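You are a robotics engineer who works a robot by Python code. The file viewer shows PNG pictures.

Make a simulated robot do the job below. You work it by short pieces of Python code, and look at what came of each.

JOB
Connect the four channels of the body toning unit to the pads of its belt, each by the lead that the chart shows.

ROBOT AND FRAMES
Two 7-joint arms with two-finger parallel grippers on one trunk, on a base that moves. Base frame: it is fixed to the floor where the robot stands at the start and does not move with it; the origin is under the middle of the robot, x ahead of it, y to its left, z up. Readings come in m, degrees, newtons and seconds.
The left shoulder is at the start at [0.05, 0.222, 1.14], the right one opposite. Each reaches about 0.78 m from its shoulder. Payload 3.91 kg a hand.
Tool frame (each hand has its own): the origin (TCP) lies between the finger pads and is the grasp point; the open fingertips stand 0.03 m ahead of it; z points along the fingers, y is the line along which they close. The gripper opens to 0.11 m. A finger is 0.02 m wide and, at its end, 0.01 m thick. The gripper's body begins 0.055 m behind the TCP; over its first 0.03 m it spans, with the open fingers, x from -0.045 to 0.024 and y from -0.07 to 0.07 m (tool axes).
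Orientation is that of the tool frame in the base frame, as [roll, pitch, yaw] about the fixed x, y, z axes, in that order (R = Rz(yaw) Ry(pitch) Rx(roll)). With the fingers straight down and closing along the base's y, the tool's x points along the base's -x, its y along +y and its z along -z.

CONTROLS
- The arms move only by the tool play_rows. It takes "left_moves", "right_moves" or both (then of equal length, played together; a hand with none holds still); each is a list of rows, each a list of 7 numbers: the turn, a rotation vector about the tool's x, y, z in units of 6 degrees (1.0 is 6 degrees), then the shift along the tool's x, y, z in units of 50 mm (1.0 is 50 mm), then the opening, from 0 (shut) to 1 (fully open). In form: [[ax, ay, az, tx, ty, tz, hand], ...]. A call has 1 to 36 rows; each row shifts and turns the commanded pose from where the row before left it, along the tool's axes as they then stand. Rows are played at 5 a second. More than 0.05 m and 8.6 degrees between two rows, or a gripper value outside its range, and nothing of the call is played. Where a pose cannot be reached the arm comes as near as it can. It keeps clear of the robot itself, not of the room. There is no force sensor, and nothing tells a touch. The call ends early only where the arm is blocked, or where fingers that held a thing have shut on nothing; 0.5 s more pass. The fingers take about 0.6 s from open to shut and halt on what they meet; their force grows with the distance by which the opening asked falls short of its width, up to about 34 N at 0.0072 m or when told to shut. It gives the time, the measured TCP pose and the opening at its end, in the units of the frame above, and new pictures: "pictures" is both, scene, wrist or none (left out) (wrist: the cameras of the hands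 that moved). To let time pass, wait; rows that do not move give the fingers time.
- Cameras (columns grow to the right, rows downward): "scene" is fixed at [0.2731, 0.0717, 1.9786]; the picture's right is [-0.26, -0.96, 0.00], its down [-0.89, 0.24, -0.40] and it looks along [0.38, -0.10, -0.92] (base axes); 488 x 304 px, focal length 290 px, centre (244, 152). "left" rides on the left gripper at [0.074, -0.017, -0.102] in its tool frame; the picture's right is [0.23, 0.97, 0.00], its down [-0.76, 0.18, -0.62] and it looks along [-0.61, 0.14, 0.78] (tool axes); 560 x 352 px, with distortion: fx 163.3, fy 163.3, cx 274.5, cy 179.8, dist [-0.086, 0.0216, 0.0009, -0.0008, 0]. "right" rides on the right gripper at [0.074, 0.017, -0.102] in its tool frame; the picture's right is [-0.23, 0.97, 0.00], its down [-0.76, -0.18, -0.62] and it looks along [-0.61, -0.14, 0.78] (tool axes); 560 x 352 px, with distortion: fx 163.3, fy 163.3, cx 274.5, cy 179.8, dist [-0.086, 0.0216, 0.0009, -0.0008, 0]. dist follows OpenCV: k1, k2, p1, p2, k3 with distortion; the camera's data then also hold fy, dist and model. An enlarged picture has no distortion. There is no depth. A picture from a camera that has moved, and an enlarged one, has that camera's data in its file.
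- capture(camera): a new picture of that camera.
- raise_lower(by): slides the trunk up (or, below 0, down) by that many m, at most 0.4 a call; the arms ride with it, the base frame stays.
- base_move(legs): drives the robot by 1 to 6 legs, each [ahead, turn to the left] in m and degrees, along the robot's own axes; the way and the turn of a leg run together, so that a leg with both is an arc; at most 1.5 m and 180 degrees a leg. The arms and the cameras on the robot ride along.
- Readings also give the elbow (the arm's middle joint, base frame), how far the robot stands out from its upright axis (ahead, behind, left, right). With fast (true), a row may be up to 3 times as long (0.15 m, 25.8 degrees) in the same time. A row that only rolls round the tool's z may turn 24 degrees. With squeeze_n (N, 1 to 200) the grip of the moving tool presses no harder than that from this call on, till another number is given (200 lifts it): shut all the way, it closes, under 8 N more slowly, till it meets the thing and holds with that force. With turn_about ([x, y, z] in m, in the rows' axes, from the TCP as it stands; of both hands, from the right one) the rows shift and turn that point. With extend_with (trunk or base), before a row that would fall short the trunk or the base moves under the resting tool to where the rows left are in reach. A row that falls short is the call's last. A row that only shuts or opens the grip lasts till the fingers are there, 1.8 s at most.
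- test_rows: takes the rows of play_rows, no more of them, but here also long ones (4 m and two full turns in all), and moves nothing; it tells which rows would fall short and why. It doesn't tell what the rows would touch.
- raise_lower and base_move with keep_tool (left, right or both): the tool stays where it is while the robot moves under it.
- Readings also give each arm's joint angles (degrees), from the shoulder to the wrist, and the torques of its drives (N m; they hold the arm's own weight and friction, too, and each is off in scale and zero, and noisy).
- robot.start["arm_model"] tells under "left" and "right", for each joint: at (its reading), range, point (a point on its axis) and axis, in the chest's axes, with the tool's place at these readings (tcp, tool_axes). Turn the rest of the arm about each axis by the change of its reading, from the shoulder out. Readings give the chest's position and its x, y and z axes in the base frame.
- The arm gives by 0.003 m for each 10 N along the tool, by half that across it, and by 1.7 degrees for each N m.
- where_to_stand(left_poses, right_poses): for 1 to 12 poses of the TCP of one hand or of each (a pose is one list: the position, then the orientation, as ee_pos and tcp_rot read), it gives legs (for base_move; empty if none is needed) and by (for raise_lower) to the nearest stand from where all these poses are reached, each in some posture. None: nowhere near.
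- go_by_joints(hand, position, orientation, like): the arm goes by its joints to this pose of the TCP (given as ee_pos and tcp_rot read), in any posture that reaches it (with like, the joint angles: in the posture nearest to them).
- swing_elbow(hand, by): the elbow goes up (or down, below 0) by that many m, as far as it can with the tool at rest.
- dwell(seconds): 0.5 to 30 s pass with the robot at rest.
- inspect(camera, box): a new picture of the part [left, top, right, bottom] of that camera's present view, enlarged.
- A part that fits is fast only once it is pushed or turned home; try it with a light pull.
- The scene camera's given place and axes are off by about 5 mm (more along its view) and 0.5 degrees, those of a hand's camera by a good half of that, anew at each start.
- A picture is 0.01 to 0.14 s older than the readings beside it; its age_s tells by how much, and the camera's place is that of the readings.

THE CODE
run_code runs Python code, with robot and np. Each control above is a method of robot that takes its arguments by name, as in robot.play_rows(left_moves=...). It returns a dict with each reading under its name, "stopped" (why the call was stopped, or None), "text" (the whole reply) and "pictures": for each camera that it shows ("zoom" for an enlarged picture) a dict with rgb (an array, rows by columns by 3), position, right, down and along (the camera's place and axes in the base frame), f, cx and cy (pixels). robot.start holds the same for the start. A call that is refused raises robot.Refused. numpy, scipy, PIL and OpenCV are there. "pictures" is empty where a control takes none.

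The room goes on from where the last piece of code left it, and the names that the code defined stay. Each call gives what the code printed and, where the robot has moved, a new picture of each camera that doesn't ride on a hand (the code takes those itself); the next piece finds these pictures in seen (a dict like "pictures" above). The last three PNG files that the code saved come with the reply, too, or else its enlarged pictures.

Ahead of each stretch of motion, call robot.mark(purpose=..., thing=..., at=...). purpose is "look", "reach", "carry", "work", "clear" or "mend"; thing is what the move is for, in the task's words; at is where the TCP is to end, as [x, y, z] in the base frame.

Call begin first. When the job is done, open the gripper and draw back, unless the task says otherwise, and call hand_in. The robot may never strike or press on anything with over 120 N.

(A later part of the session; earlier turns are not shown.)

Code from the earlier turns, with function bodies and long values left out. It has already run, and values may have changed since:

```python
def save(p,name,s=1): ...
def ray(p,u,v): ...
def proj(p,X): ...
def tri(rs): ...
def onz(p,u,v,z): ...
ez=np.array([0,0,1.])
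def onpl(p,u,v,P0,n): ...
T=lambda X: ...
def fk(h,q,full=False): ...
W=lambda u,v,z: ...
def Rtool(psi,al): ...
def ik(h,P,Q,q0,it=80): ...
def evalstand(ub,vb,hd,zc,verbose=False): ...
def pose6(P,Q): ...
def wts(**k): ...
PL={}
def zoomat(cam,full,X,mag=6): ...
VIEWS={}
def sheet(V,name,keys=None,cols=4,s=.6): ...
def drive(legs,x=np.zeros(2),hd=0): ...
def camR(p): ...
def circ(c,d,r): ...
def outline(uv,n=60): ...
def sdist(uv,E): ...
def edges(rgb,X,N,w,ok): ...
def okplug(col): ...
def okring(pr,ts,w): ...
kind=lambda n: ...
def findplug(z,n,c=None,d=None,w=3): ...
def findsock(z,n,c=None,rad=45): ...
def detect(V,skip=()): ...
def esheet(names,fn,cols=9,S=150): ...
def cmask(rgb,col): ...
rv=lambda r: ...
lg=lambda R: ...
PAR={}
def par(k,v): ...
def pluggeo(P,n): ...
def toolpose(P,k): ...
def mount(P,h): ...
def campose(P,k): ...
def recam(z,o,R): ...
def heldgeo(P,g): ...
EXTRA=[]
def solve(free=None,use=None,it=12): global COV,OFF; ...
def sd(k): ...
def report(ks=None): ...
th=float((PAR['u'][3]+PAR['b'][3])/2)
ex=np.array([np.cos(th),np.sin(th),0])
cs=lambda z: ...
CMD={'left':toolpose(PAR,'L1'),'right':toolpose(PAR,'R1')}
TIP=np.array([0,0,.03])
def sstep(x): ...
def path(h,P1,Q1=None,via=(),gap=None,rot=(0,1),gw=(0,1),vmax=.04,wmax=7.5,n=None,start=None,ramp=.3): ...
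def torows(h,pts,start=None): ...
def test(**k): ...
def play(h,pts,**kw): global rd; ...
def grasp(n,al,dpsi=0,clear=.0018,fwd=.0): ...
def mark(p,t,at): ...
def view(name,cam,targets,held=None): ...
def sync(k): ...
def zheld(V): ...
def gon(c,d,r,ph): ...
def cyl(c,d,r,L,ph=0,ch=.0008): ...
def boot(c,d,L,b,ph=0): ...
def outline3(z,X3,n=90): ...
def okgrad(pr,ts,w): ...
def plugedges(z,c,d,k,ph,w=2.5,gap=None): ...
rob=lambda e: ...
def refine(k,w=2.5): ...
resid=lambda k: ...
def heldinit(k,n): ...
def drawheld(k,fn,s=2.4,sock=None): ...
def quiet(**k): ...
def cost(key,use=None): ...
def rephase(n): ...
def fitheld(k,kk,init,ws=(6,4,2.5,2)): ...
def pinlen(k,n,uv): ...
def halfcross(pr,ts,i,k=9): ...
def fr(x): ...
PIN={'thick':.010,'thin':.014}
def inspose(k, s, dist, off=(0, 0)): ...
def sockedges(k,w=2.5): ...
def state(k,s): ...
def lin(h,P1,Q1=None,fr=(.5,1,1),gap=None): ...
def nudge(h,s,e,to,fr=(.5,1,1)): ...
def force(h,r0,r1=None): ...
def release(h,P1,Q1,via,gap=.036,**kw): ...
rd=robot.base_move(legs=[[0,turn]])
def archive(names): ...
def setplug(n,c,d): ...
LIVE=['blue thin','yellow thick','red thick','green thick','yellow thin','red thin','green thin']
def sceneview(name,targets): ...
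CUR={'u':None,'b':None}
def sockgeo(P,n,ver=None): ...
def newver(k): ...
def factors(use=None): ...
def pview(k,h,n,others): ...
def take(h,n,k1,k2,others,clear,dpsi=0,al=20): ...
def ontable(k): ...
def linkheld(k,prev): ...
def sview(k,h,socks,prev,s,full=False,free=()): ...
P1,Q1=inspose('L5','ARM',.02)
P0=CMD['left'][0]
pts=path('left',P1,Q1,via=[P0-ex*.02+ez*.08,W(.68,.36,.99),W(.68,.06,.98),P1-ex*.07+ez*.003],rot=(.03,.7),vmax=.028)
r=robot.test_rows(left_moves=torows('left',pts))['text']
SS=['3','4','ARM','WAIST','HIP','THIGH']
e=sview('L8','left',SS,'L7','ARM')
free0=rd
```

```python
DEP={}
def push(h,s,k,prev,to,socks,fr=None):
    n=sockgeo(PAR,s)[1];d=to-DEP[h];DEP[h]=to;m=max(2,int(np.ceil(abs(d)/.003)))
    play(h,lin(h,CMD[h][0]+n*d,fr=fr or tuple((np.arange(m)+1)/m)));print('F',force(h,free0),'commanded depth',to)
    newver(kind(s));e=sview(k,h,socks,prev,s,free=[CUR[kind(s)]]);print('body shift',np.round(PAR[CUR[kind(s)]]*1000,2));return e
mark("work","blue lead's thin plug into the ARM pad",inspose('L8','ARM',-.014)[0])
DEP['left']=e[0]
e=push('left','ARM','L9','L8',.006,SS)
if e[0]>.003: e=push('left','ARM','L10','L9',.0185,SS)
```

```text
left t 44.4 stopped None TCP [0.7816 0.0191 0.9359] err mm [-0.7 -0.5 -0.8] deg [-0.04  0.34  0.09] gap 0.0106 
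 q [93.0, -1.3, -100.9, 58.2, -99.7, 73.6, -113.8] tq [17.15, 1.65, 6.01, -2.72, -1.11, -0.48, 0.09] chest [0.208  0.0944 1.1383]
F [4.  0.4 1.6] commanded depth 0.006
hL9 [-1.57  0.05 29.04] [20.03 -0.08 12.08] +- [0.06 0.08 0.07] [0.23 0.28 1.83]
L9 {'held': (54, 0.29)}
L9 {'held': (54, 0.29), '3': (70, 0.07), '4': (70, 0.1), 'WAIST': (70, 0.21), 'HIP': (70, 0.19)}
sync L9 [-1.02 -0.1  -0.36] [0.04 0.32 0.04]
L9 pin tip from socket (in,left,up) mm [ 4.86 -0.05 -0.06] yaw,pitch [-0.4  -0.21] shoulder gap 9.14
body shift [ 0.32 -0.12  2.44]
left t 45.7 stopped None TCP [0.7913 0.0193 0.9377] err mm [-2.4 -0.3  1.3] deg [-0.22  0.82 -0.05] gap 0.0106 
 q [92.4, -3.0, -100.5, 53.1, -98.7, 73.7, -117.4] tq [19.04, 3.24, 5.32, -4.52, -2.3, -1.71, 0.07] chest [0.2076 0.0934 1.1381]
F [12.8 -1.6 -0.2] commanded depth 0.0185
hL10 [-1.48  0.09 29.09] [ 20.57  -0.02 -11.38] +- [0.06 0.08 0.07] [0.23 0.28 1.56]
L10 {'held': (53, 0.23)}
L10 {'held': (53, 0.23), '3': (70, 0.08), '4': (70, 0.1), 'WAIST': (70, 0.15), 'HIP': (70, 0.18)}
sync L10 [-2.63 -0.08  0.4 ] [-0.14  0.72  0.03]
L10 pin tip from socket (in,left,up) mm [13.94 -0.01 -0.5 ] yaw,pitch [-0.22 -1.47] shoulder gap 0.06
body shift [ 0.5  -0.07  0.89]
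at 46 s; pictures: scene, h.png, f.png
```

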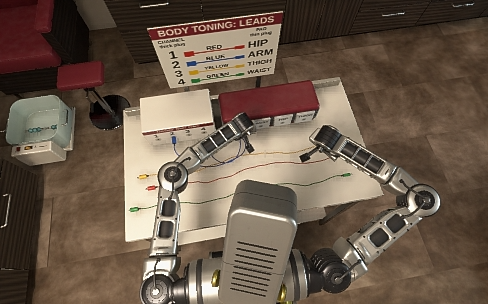

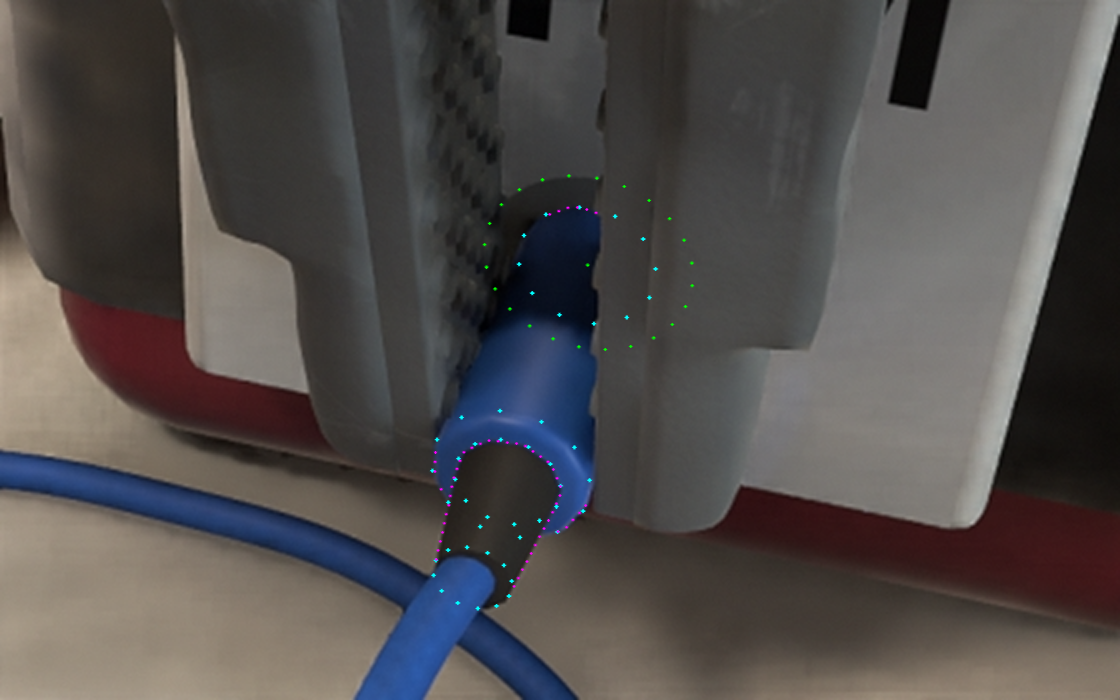

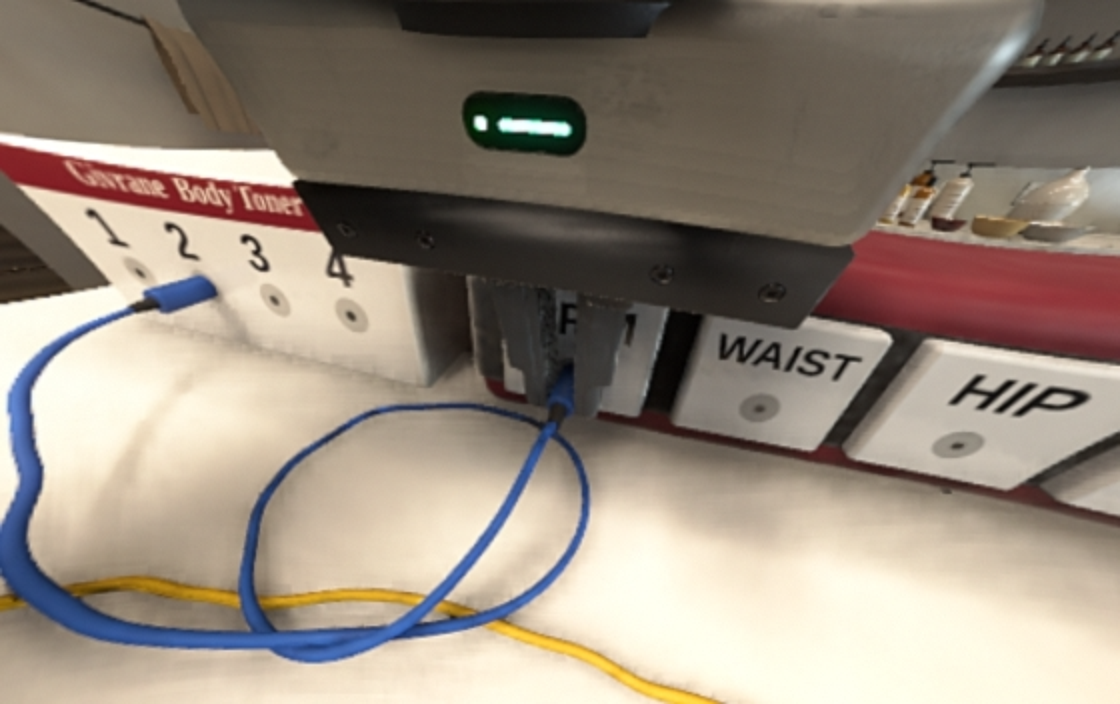

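```python
e=push('left','ARM','L11','L10',.0123,SS)
```

```text
left t 46.6 stopped None TCP [0.7909 0.0194 0.9372] err mm [ 6.  -0.   0.4] deg [ 0.29 -0.9   0.11] gap 0.0106 
 q [92.6, -2.1, -100.8, 55.3, -99.6, 73.0, -115.7] tq [16.42, 2.03, 4.71, -1.46, -0.56, 0.05, 0.2] chest [0.2097 0.0938 1.1394]
F [ 1.1  1.7 -0.5] commanded depth 0.0123
hL11 [-1.45  0.11 29.11] [20.64  0.22 -0.99] +- [0.06 0.09 0.07] [0.26 0.31 1.87]
L11 {'held': (54, 0.14)}
L11 {'held': (54, 0.14), '3': (70, 0.09), '4': (70, 0.12), 'WAIST': (70, 0.16), 'HIP': (70, 0.21)}
sync L11 [ 5.58  0.09 -0.51] [ 0.22 -0.93  0.  ]
L11 pin tip from socket (in,left,up) mm [13.9   0.19 -0.43] yaw,pitch [-0.02 -0.61] shoulder gap 0.1
body shift [ 0.22 -0.16  0.09]
at 47 s; pictures: scene, h.png, f.png
```

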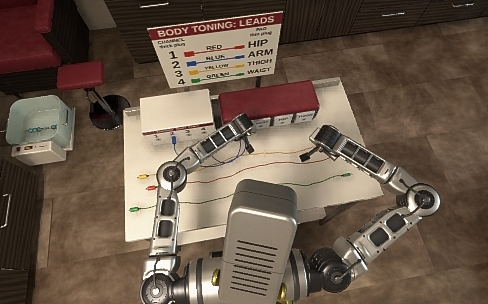

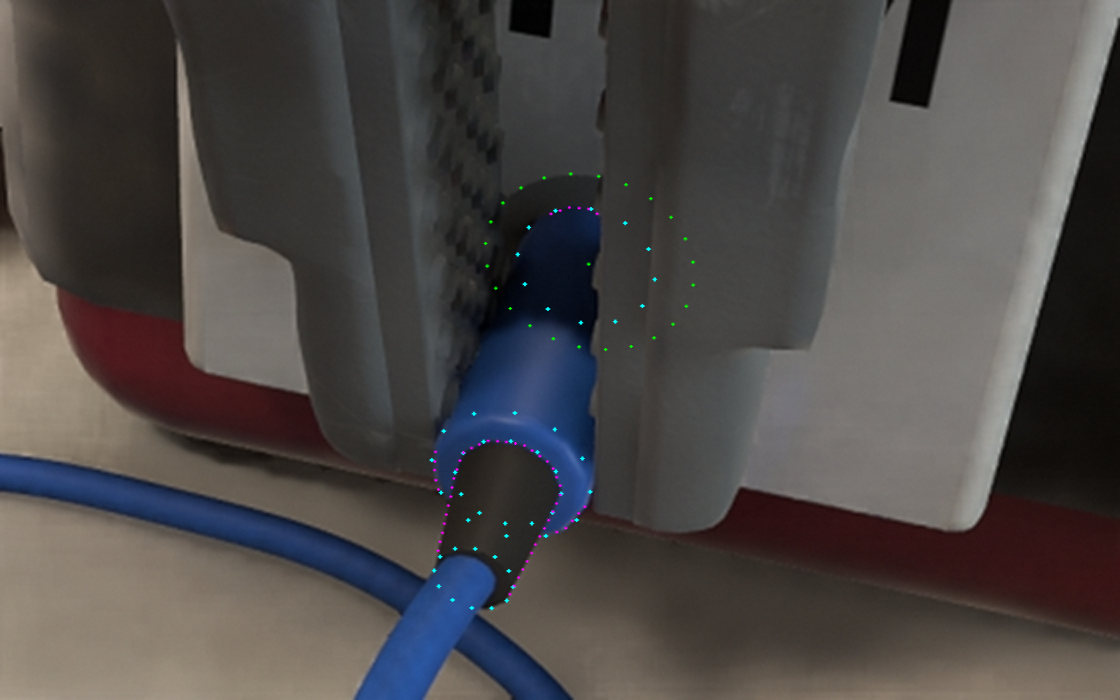

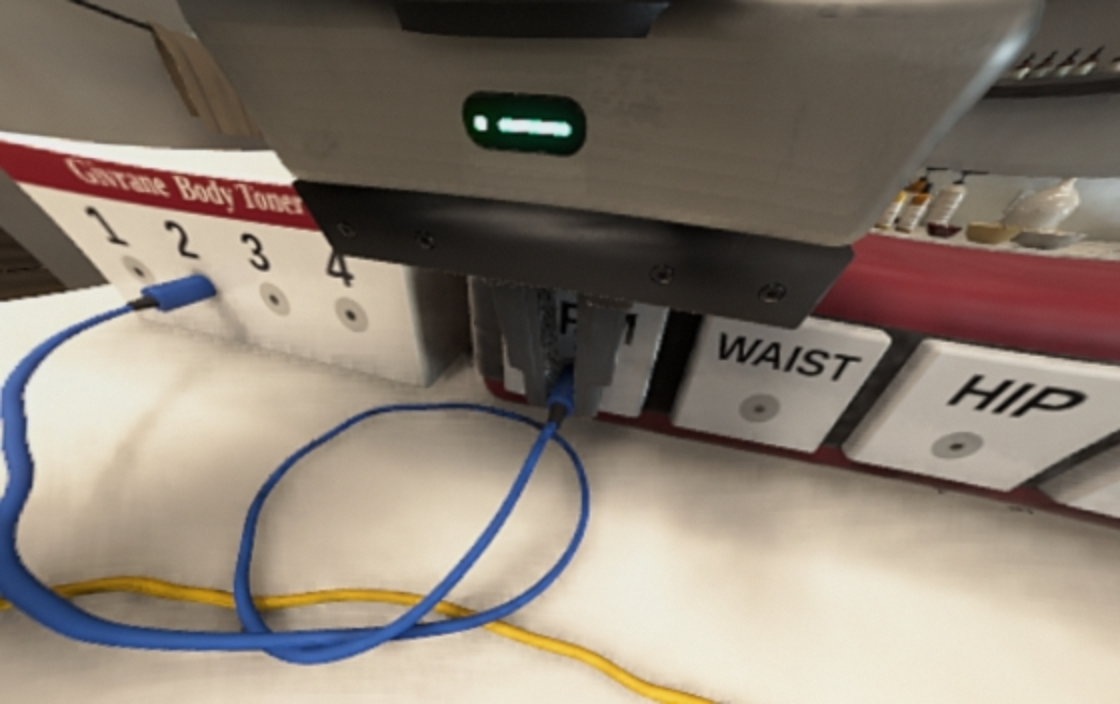

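```python
e=push('left','ARM','L12','L11',.0102,SS,fr=(1,))
```

```text
left t 47.0 stopped None TCP [0.79   0.0192 0.9352] err mm [ 1.6 -0.4 -1.1] deg [ 0.11 -0.37 -0.08] gap 0.0106 
 q [92.8, -1.8, -100.9, 56.2, -100.0, 72.8, -115.0] tq [15.72, 1.43, 4.75, -0.47, 0.11, 0.87, 0.22] chest [0.2099 0.0916 1.1379]
F [-4.2  3.8  0.7] commanded depth 0.0102
hL12 [-1.51  0.06 29.08] [ 20.4   -0.13 -10.33] +- [0.06 0.08 0.07] [0.24 0.25 1.7 ]
L12 {'held': (54, 0.2)}
L12 {'held': (54, 0.2), '3': (70, 0.1), '4': (70, 0.09), 'WAIST': (70, 0.22), 'HIP': (70, 0.23)}
sync L12 [ 2.08  0.05 -0.26] [ 0.04 -0.36 -0.07]
L12 pin tip from socket (in,left,up) mm [14.08 -0.08 -0.28] yaw,pitch [-0.38 -0.01] shoulder gap -0.08
body shift [ 0.41 -0.09  1.38]
at 47 s; pictures: scene, h.png, f.png
```

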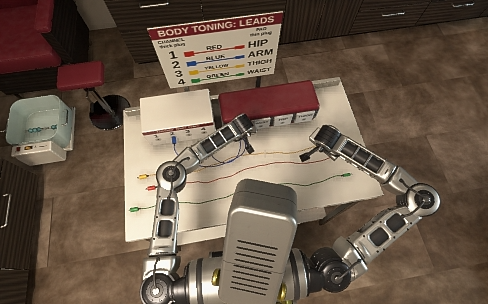

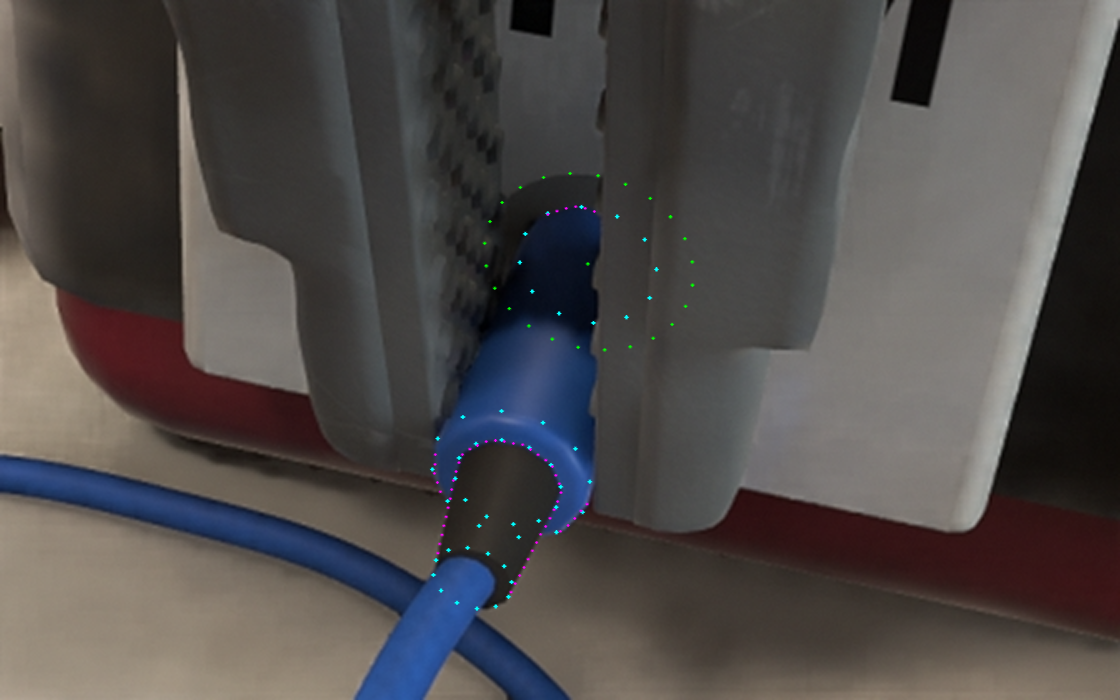

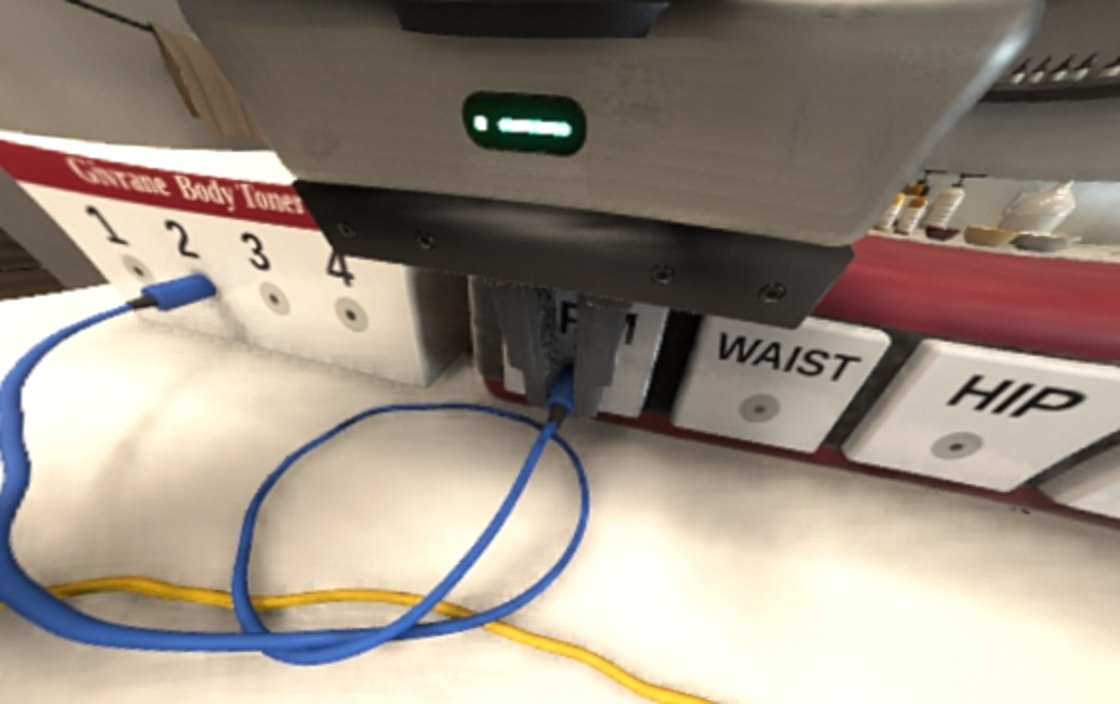

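```python
LIVE.remove('blue thin');archive(['blue thin'])
def recheck(k,names,socks):
    old={n:PL[n]['c'].copy() for n in names};archive(names);V=sceneview(k,names+socks);V['ver']=dict(CUR)
    quiet(free=[n for n in V['E'] if n in PL]+[v for v in CUR.values() if v])
    for n in names: print(n,n in V['E'],T(PL[n]['c']),np.degrees(PAR[n][2]-th).round(1),'moved',np.round(T(PL[n]['c']-old[n])*1000,1))
    print({v:np.round(PAR[v]*1000,2) for v in CUR.values() if v})
recheck('S2',['yellow thick','red thick','green thick'],['1','3','4','WAIST','HIP','THIGH'])
def letgo(h,thing,gap=.034):
    P0,Q0=CMD[h];P1=P0-Q0[:,2]*.05
    pts=[(P0,Q0,gap)]+[(P0+(P1-P0)*f,Q0,gap) for f in (.12,.4,.75,1)]
    mark("clear",thing,P1);return play(h,pts)
def reach(h,n,thing,via,dpsi=0,rot=(0,.92)):
    Pg,Qg=grasp(n,20,dpsi,clear=.0015)
    pts=path(h,Pg+ez*.025,Qg,via=via+[Pg+ez*.10],gap=2*PAR[kind(n)][0]+.022,rot=rot)
    r=robot.test_rows(**{h+'_moves':torows(h,pts+[(Pg,Qg,.03)])})['text'];print(len(pts),r)
    if not r.startswith('every'): return False
    mark("reach",thing,Pg);return play(h,pts)
letgo('left',"blue lead's thin plug")
if reach('left','yellow thick',"yellow lead's thick plug",[CMD['left'][0]+W(-.06,.04,.04)]):
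    pview('L13','left','yellow thick',['red thick','green thick'])
z=robot.inspect(camera='scene',box=[115,110,275,210])['pictures']['zoom'];save(z,'z.png',2)
```

```text
yellow thick True [0.6966 0.4276 0.8679] 92.2 moved [0.2 0.  0. ]
red thick True [0.6439 0.3968 0.8679] 90.8 moved [ 0.1 -0.1  0. ]
green thick True [0.5705 0.4655 0.8679] 89.4 moved [-0.1 -0.1  0. ]
{'du1': array([ 0.54,  0.51, -3.5 ]), 'db5': array([ 0.37, -0.04,  0.85])}
left t 48.6 stopped None TCP [0.7689 0.0207 0.9831] err mm [-4.2  0.8  0.2] deg [-0.17  0.29  0.18] gap 0.0343 
 q [98.1, 0.6, -98.6, 63.1, -97.6, 78.1, -112.1] tq [15.21, 1.44, 5.96, -1.56, -0.23, -0.15, 0.11] chest [0.209  0.0927 1.1387]
19 every row is in reach
left t 52.7 stopped None TCP [0.6959 0.4184 0.9205] err mm [-1.2  1.1  3. ] deg [-0.29 -0.    0.29] gap 0.0373 
 q [99.3, 54.0, -110.5, 93.8, -99.3, 91.4, -44.4] tq [11.73, -0.92, 6.4, -0.86, -0.23, 0.09, 0.11] chest [0.2079 0.0923 1.1416]
L13 {'yellow thick': (118, 0.25), 'red thick': (122, 0.21), 'green thick': (114, 0.12)}
sync L13 [-0.27  1.54  4.09] [-0.41 -0.11  0.38]
plug in tool [10.2 -0.5 53.4] [-0.939  -0.0075  0.3438] clear 30.6
at 53 s; pictures: scene, f.png, e.png, z.png
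```

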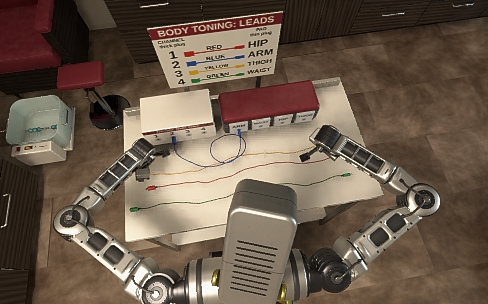

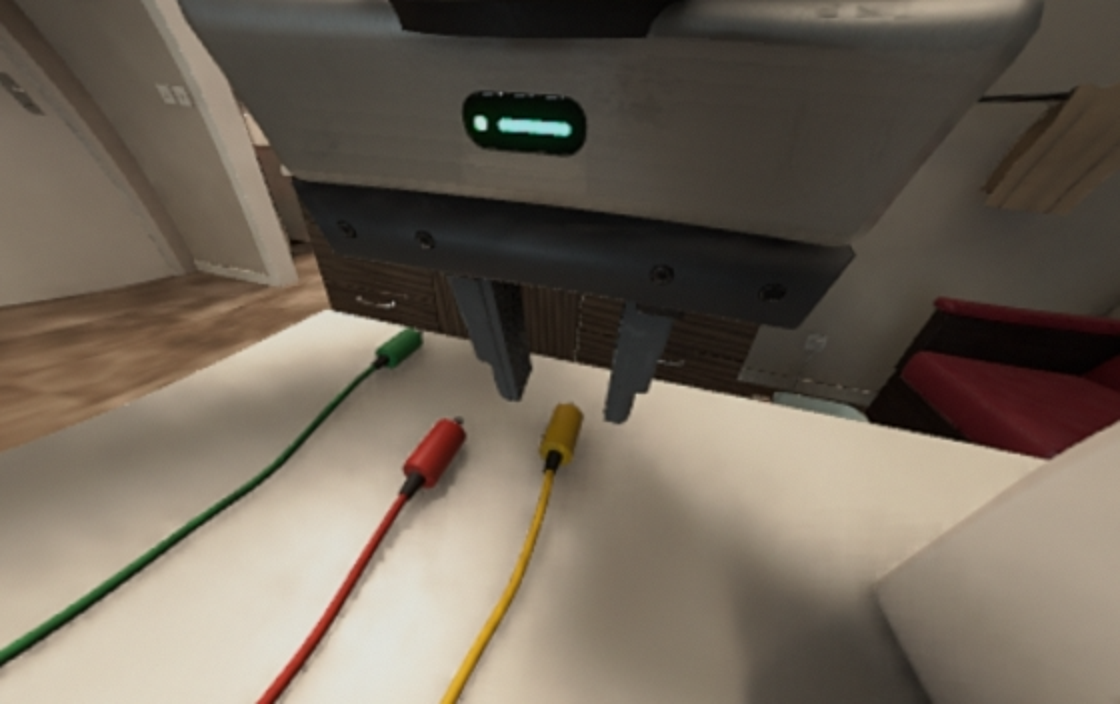

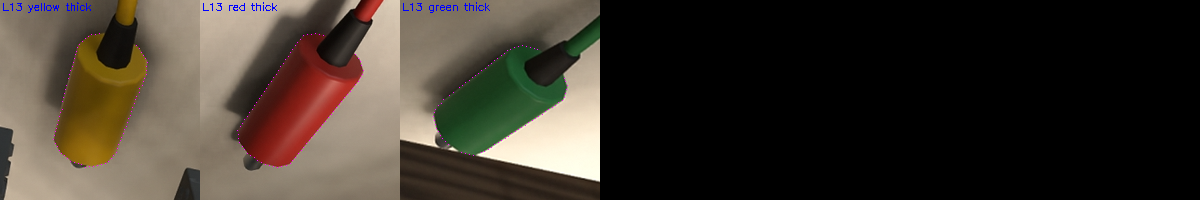

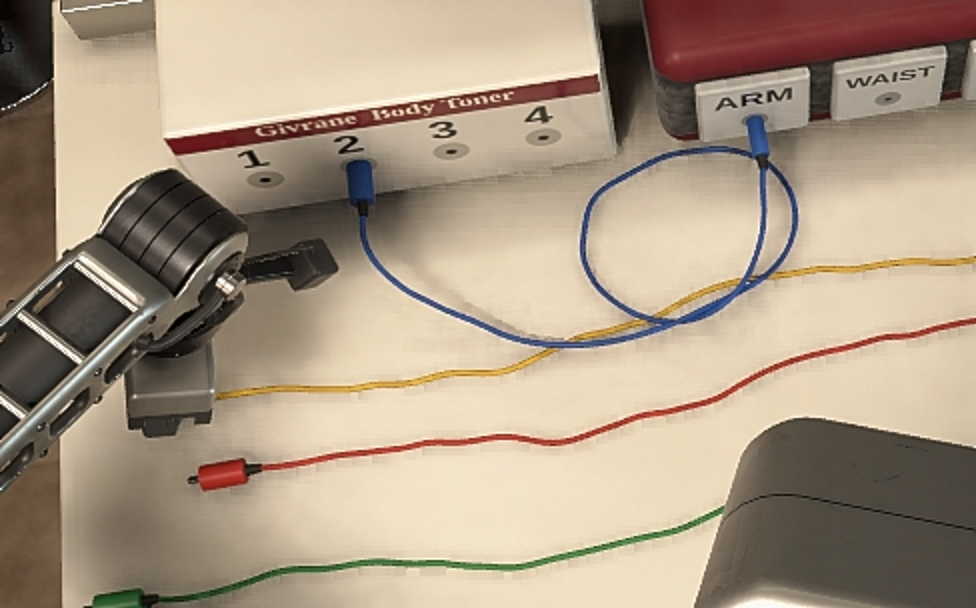

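```python
if take('left','yellow thick','L14','L15',['red thick','green thick'],.0023):
    ontable('L15');fitheld('L15','thick',heldinit('L15','yellow thick'));drawheld('L15','h.png',2)
```

```text
left t 53.9 stopped None TCP [0.6952 0.4154 0.8935] err mm [-1.6 -1.9  0.2] deg [-0.05 -0.   -0.42] gap 0.0315 
 q [96.0, 53.3, -111.3, 93.7, -101.4, 87.9, -42.6] tq [11.88, -0.33, 6.24, -0.98, -0.26, 0.09, 0.1] chest [0.2078 0.0923 1.1416]
L14 {'yellow thick': (116, 0.22), 'red thick': (120, 0.23), 'green thick': (119, 0.13)}
sync L14 [-1.19 -1.9  -0.05] [-0.1  -0.01 -0.3 ]
plug in tool [-2.7 -1.3 28. ] [-0.9396 -0.0062  0.3422] clear 2.2
left t 54.5 stopped None TCP [0.6958 0.4151 0.8932] err mm [-0.7 -0.4 -0.1] deg [-0.05  0.01 -0.11] gap 0.0151 
 q [95.9, 53.2, -111.2, 93.4, -101.3, 87.9, -42.7] tq [11.65, -0.17, 6.4, -0.43, -0.19, 0.17, 0.12] chest [0.2079 0.0923 1.1416]
sync L15 [ 0.1  -0.17 -0.26] [-0.04 -0.06 -0.02]
expected [-2.94  0.   27.83] 20.1
hL15 [-2.59  0.01 27.01] [ 19.13  -0.63 -14.54] +- [0.18 0.07 0.29] [0.22 0.17 1.25]
L15 {'red thick': (118, 0.22), 'green thick': (117, 0.14), 'held': (63, 0.19)}
hL15 [-2.78  0.06 27.32] [ 18.94  -0.64 -14.76] +- [0.11 0.06 0.19] [0.18 0.18 1.25]
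L15 {'red thick': (118, 0.22), 'green thick': (117, 0.14), 'held': (63, 0.19)}
at 55 s; pictures: scene, f.png, e.png, h.png
```

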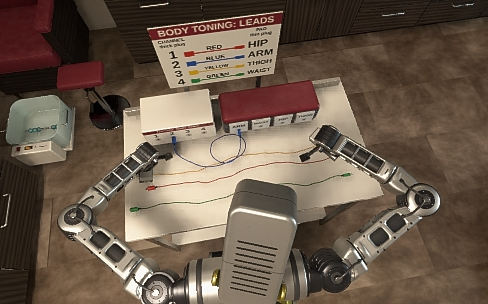

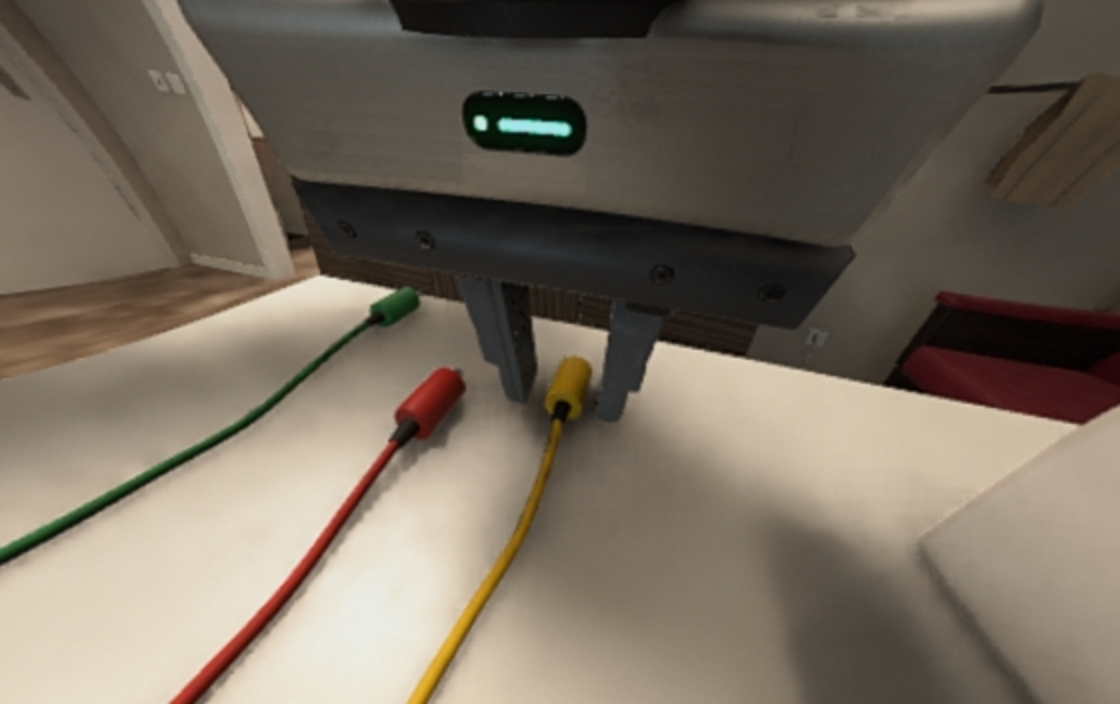

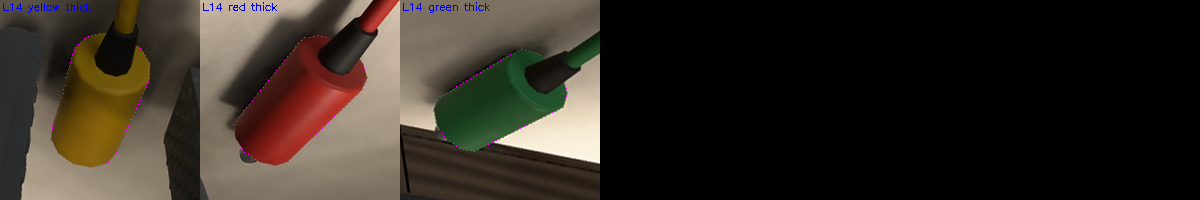

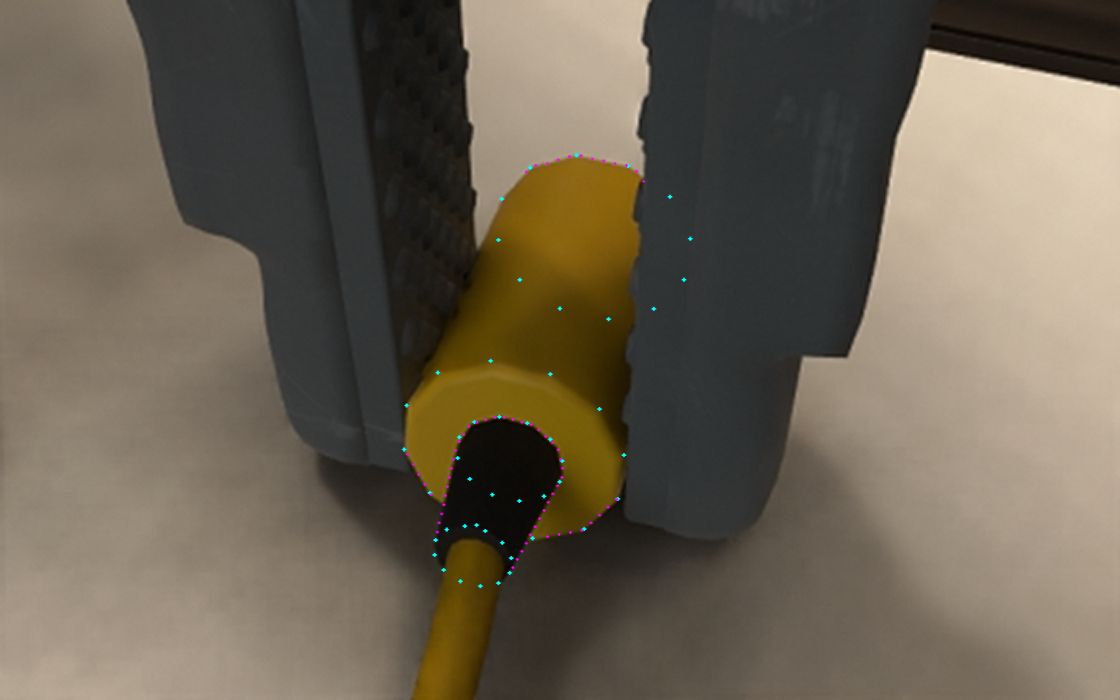

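```python
def carry(h,k,s,thing,via,rot=(.03,.7),dist=.010):
    P1,Q1=inspose(k,s,dist);P0=CMD[h][0]
    pts=path(h,P1,Q1,via=[P0+ez*.08]+via+[P1-ex*.06+ez*.005],rot=rot,vmax=.028)
    a=pts[-2];b=pts[-1];pts=pts[:-1]+[(a[0]*.25+b[0]*.75,b[1],b[2]),b]
    r=robot.test_rows(**{h+'_moves':torows(h,pts+[(P1+ex*.032,Q1,0)])})['text'];print(len(pts),r)
    if not r.startswith('every'): return False
    print([tuple(np.round(T(p[0]+p[1]@TIP),3).tolist()) for p in pts[::3]])
    mark("carry",thing,inspose(k,s,0)[0]);return play(h,pts)
LIVE.remove('yellow thick');archive(['yellow thick'])
SS=['1','3','4','WAIST']
if carry('left','L15','3',"yellow lead's thick plug to channel 3",[W(.68,.36,1.0),W(.70,.23,1.0)]):
    e=sview('L16','left',SS,'L15','3',True)
```

```text
22 every row is in reach
[(0.696, 0.426, 0.869), (0.697, 0.416, 0.909), (0.698, 0.386, 0.938), (0.702, 0.349, 0.95), (0.709, 0.307, 0.953), (0.726, 0.254, 0.94), (0.778, 0.224, 0.909), (0.792, 0.224, 0.906)]
left t 59.1 stopped None TCP [0.7811 0.2234 0.9332] err mm [-1.4 -0.2 -1.1] deg [ 0.02 -0.56  0.33] gap 0.0155 
 q [97.0, 34.1, -105.3, 86.7, -100.5, 68.7, -120.0] tq [13.85, -0.23, 6.93, -0.76, -0.2, -0.3, 0.12] chest [0.208  0.0924 1.1385]
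hL16 [-2.74  0.06 27.31] [ 18.96  -0.22 -14.7 ] +- [0.05 0.05 0.07] [0.16 0.17 1.21]
L16 {'held': (63, 0.21)}
cost 1962.9 iters 3
L16 {'held': (63, 0.14), '1': (70, 0.09), '4': (70, 0.15), '3': (20, 0.18)}
sync L16 [-1.41  0.4  -0.67] [ 0.03 -0.55  0.32]
L16 pin tip from socket (in,left,up) mm [-11.31   0.38  -0.42] yaw,pitch [0.13 0.5 ] shoulder gap 21.31
at 59 s; pictures: scene, h.png, f.png
```

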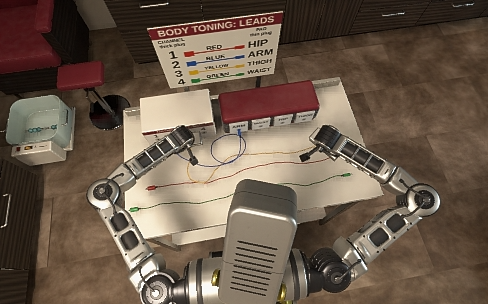

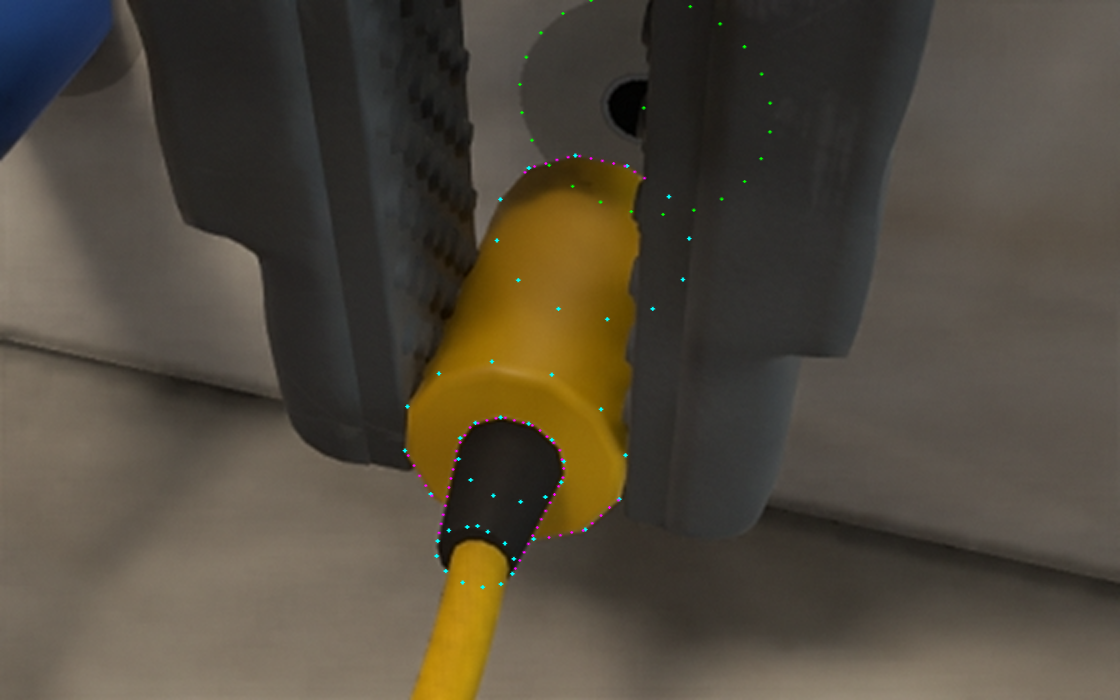

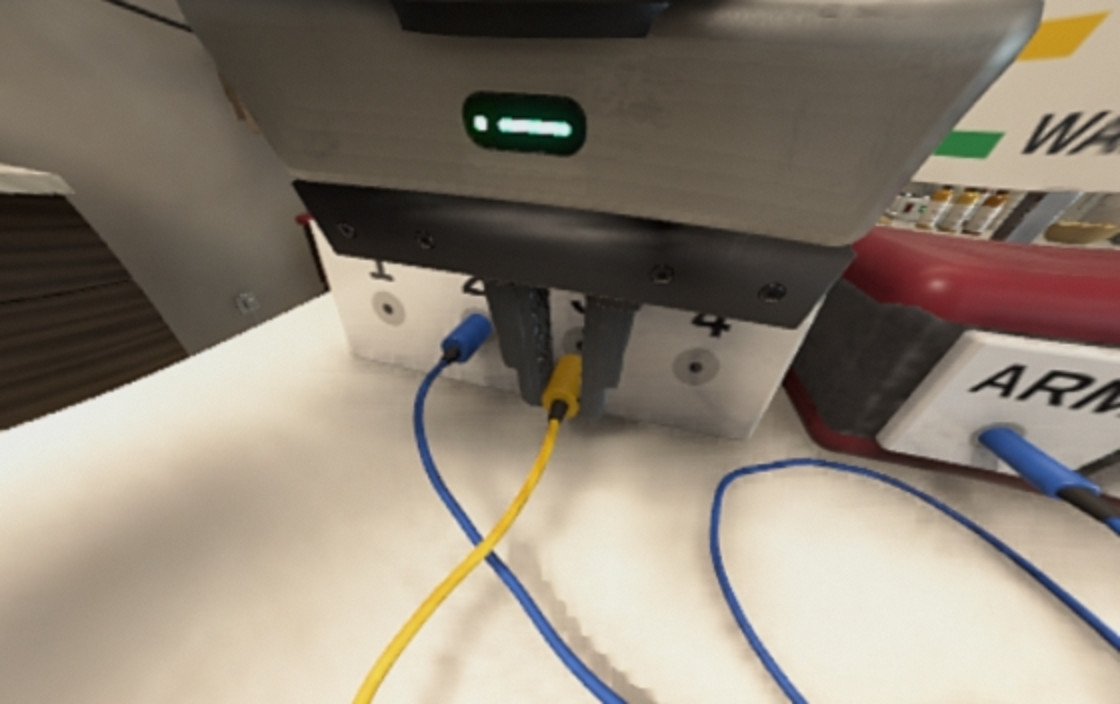

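```python
CNT={'left':16,'right':12}
def nk(h): CNT[h]+=1;return h[0].upper()+str(CNT[h])
def last(h): return h[0].upper()+str(CNT[h])
def insert(h,s,thing,socks,e,over=.0055):
    global free0
    kk=VIEWS[last(h)]['held'][1];mark("work",thing,inspose(last(h),s,-PIN[kk])[0])
    if e[0]<-.004:
        play(h,nudge(h,s,e,[-.002,e[1]*.2,e[2]*.2],fr=(.4,.8,1)));p=last(h);e=sview(nk(h),h,socks,p,s)
    if np.hypot(*e[1:])>.0009:
        play(h,nudge(h,s,e,[max(e[0],-.0007),e[1]*.33,e[2]*.33],fr=(.6,1)));p=last(h);e=sview(nk(h),h,socks,p,s)
    if np.hypot(*e[1:])>.0009: print('not aligned');return e
    free0=rd;DEP[h]=e[0];p=last(h)
    return push(h,s,nk(h),p,PIN[kk]+over,socks)
def again(h,s,socks,to): p=last(h);return push(h,s,nk(h),p,to,socks)
e=insert('left','3',"yellow lead's thick plug into channel 3",SS,e)
```

```text
left t 59.9 stopped None TCP [0.7887 0.2225 0.9337] err mm [-1.7 -1.2 -0.3] deg [-0.01  0.09  0.01] gap 0.0155 
 q [96.7, 33.1, -105.0, 84.3, -99.9, 68.6, -121.5] tq [15.06, -0.18, 7.01, -1.24, -0.16, -0.25, 0.06] chest [0.2081 0.0925 1.1385]
hL17 [-2.47  0.12 27.32] [ 19.09  -0.18 -14.46] +- [0.05 0.05 0.07] [0.17 0.17 1.19]
L17 {'held': (63, 0.19)}
L17 {'held': (63, 0.19), '1': (70, 0.08), '4': (70, 0.12), '3': (13, 0.16)}
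sync L17 [-1.66 -0.41  0.05] [-0.    0.13  0.  ]
L17 pin tip from socket (in,left,up) mm [-3.73 -0.33 -0.16] yaw,pitch [0.15 0.27] shoulder gap 13.73
left t 61.5 stopped None TCP [0.8021 0.2234 0.9334] err mm [-5.9  0.2 -0.6] deg [-0.08  0.86  0.11] gap 0.0155 
 q [95.8, 30.8, -104.3, 78.4, -97.9, 68.8, -125.7] tq [16.81, 0.78, 7.88, -5.71, -2.28, -2.16, 0.13] chest [0.2058 0.0944 1.1386]
F [15.7 -0.9 -3.2] commanded depth 0.0155
hL18 [-2.42  0.11 27.34] [ 19.32  -0.19 -14.82] +- [0.05 0.05 0.07] [0.16 0.16 1.15]
L18 {'held': (64, 0.17)}
L18 {'held': (64, 0.17), '1': (70, 0.1), '4': (70, 0.16)}
sync L18 [-5.69  0.63  0.64] [-0.07  0.8   0.16]
L18 pin tip from socket (in,left,up) mm [ 9.99 -0.04 -0.14] yaw,pitch [ 0.05 -0.77] shoulder gap 0.01
body shift [ 0.01  0.82 -4.21]
at 62 s; pictures: scene, h.png, f.png
```

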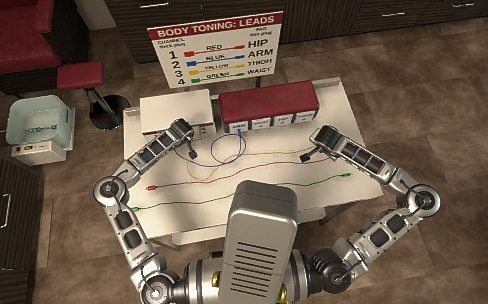

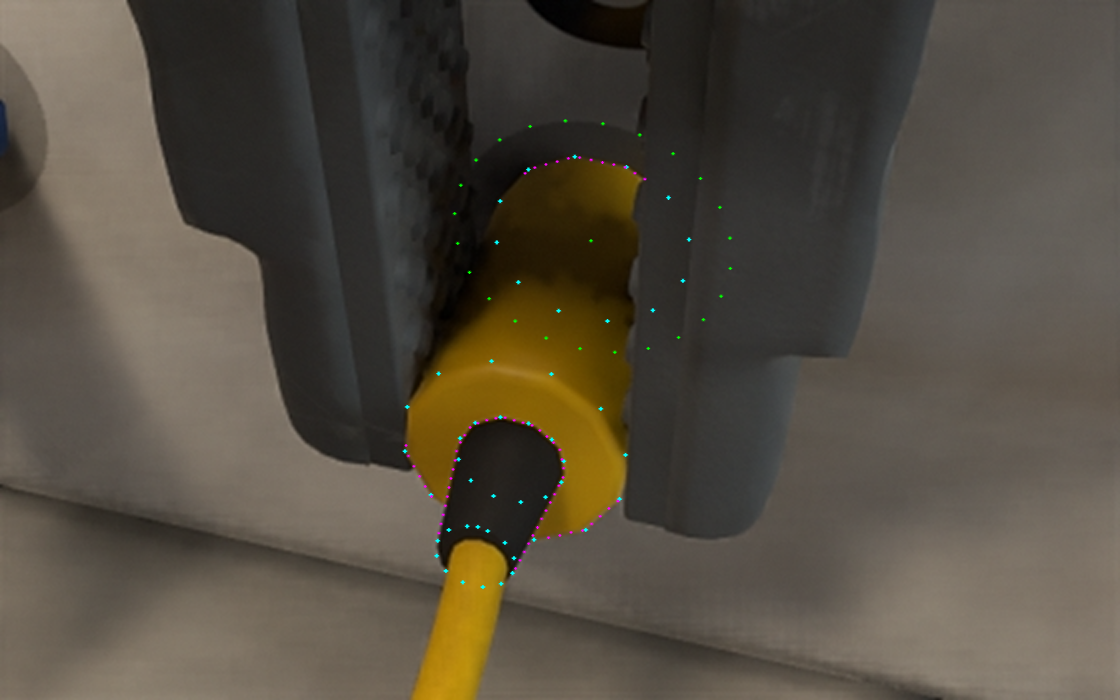

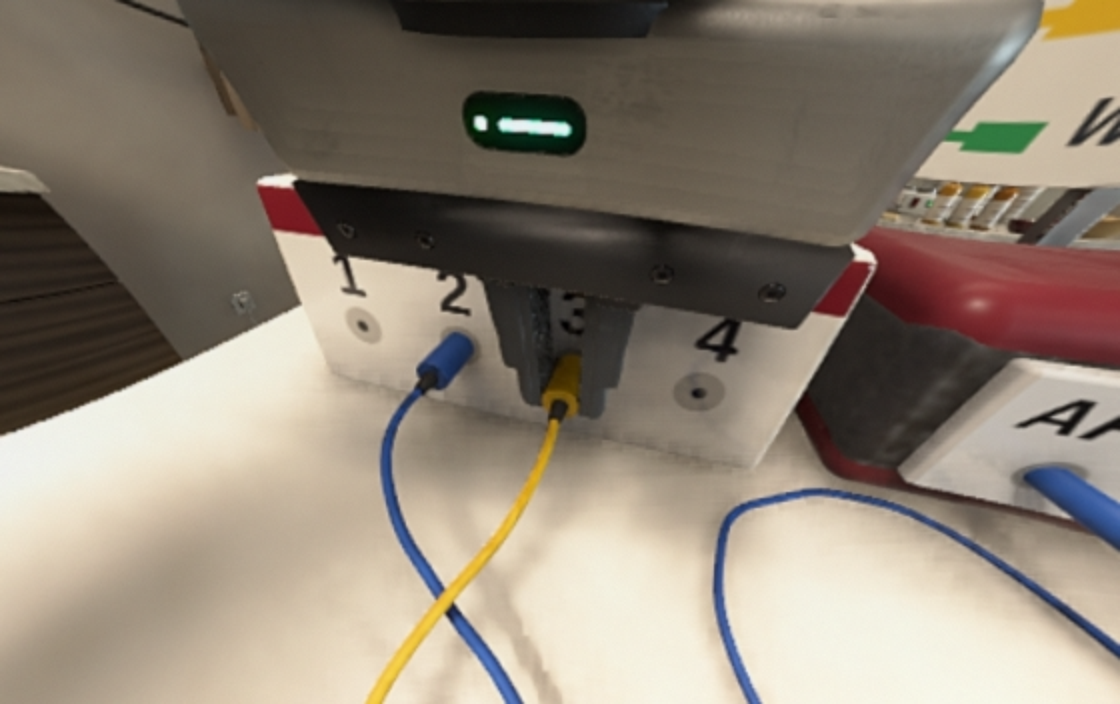

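```python
e=again('left','3',SS,.0072)
```

```text
left t 62.3 stopped None TCP [0.8018 0.2234 0.9331] err mm [ 7.8 -0.5 -1.6] deg [-0.01 -0.65 -0.06] gap 0.0155 
 q [96.0, 31.4, -104.4, 79.9, -98.9, 68.5, -124.5] tq [15.8, 0.53, 6.78, -0.98, -0.39, -0.57, 0.16] chest [0.2086 0.0931 1.1386]
F [ 2.  -0.6 -0.7] commanded depth 0.0072
hL19 [-2.44  0.11 27.31] [ 19.17  -0.21 -14.82] +- [0.05 0.05 0.07] [0.16 0.16 1.16]
L19 {'held': (64, 0.15)}
L19 {'held': (64, 0.15), '1': (70, 0.11), '4': (70, 0.14)}
sync L19 [ 8.5  -0.12 -0.21] [-0.04 -0.63 -0.08]
L19 pin tip from socket (in,left,up) mm [ 9.97 -0.02  0.13] yaw,pitch [0.08 0.02] shoulder gap 0.03
body shift [ 0.5   0.73 -3.64]
at 62 s; pictures: scene, h.png, f.png
```

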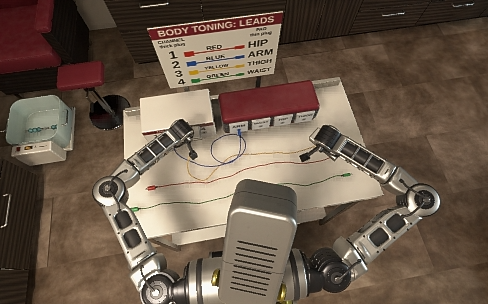

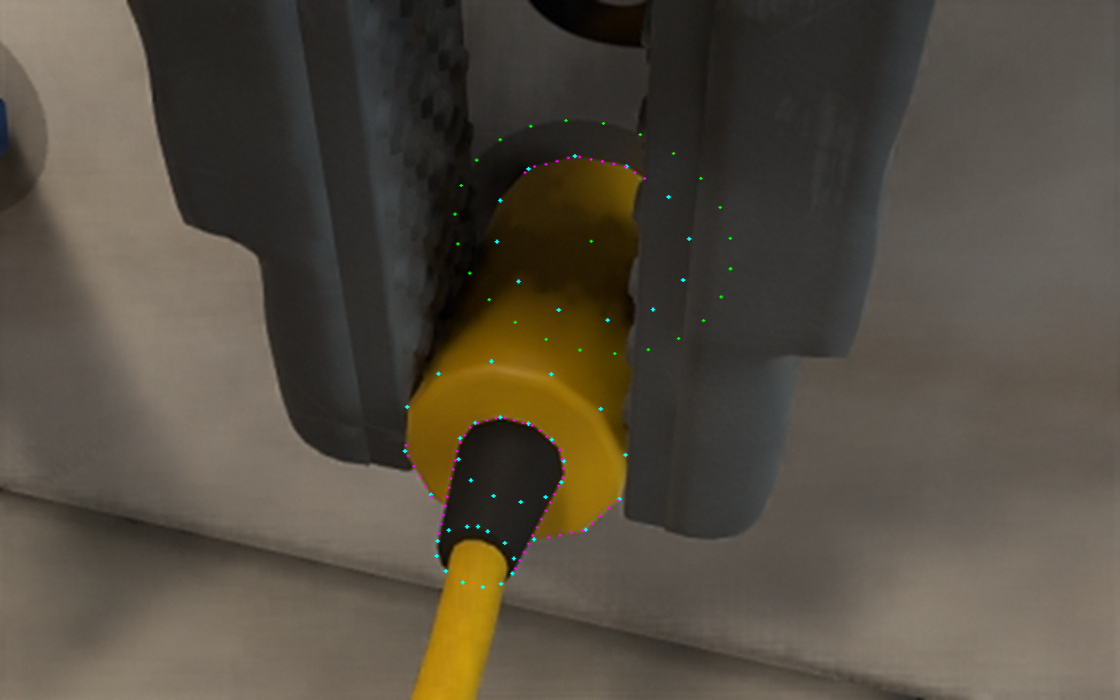

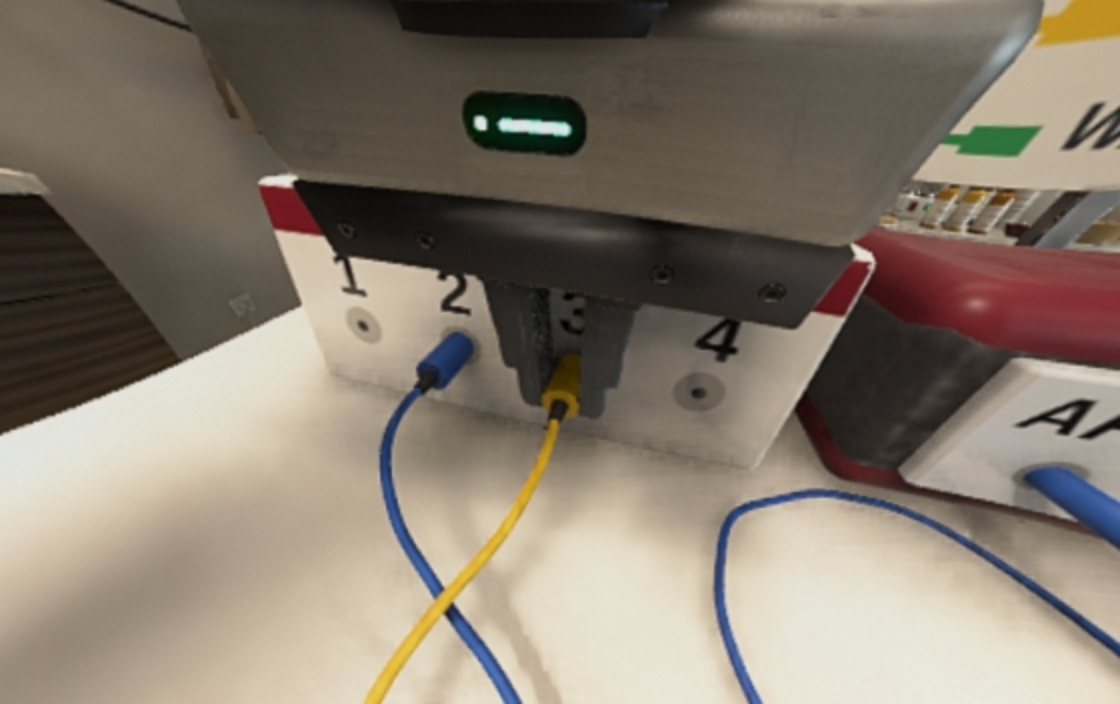

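```python
p=last('left');e=push('left','3',nk('left'),p,.005,SS,fr=(1,))
```

```text
left t 62.9 stopped None TCP [0.8018 0.2224 0.9346] err mm [ 1.5 -1.4  0.1] deg [-0.01 -0.51 -0.08] gap 0.0155 
 q [96.1, 31.7, -104.5, 80.6, -99.6, 68.2, -123.6] tq [13.37, -0.93, 6.73, 0.72, 0.78, 0.43, 0.08] chest [0.2091 0.093  1.1387]
F [-6.3 -0.1  0.5] commanded depth 0.005
hL20 [-2.42  0.11 27.31] [ 19.18  -0.19 -14.84] +- [0.05 0.05 0.07] [0.16 0.17 1.17]
L20 {'held': (63, 0.15)}
L20 {'held': (63, 0.15), '1': (70, 0.1), '4': (70, 0.16)}
sync L20 [ 2.17 -0.5  -0.31] [ 0.05 -0.53 -0.11]
L20 pin tip from socket (in,left,up) mm [ 9.89 -0.03  0.15] yaw,pitch [0.28 0.54] shoulder gap 0.11
body shift [ 0.79  0.26 -5.46]
at 63 s; pictures: scene, h.png, f.png
```

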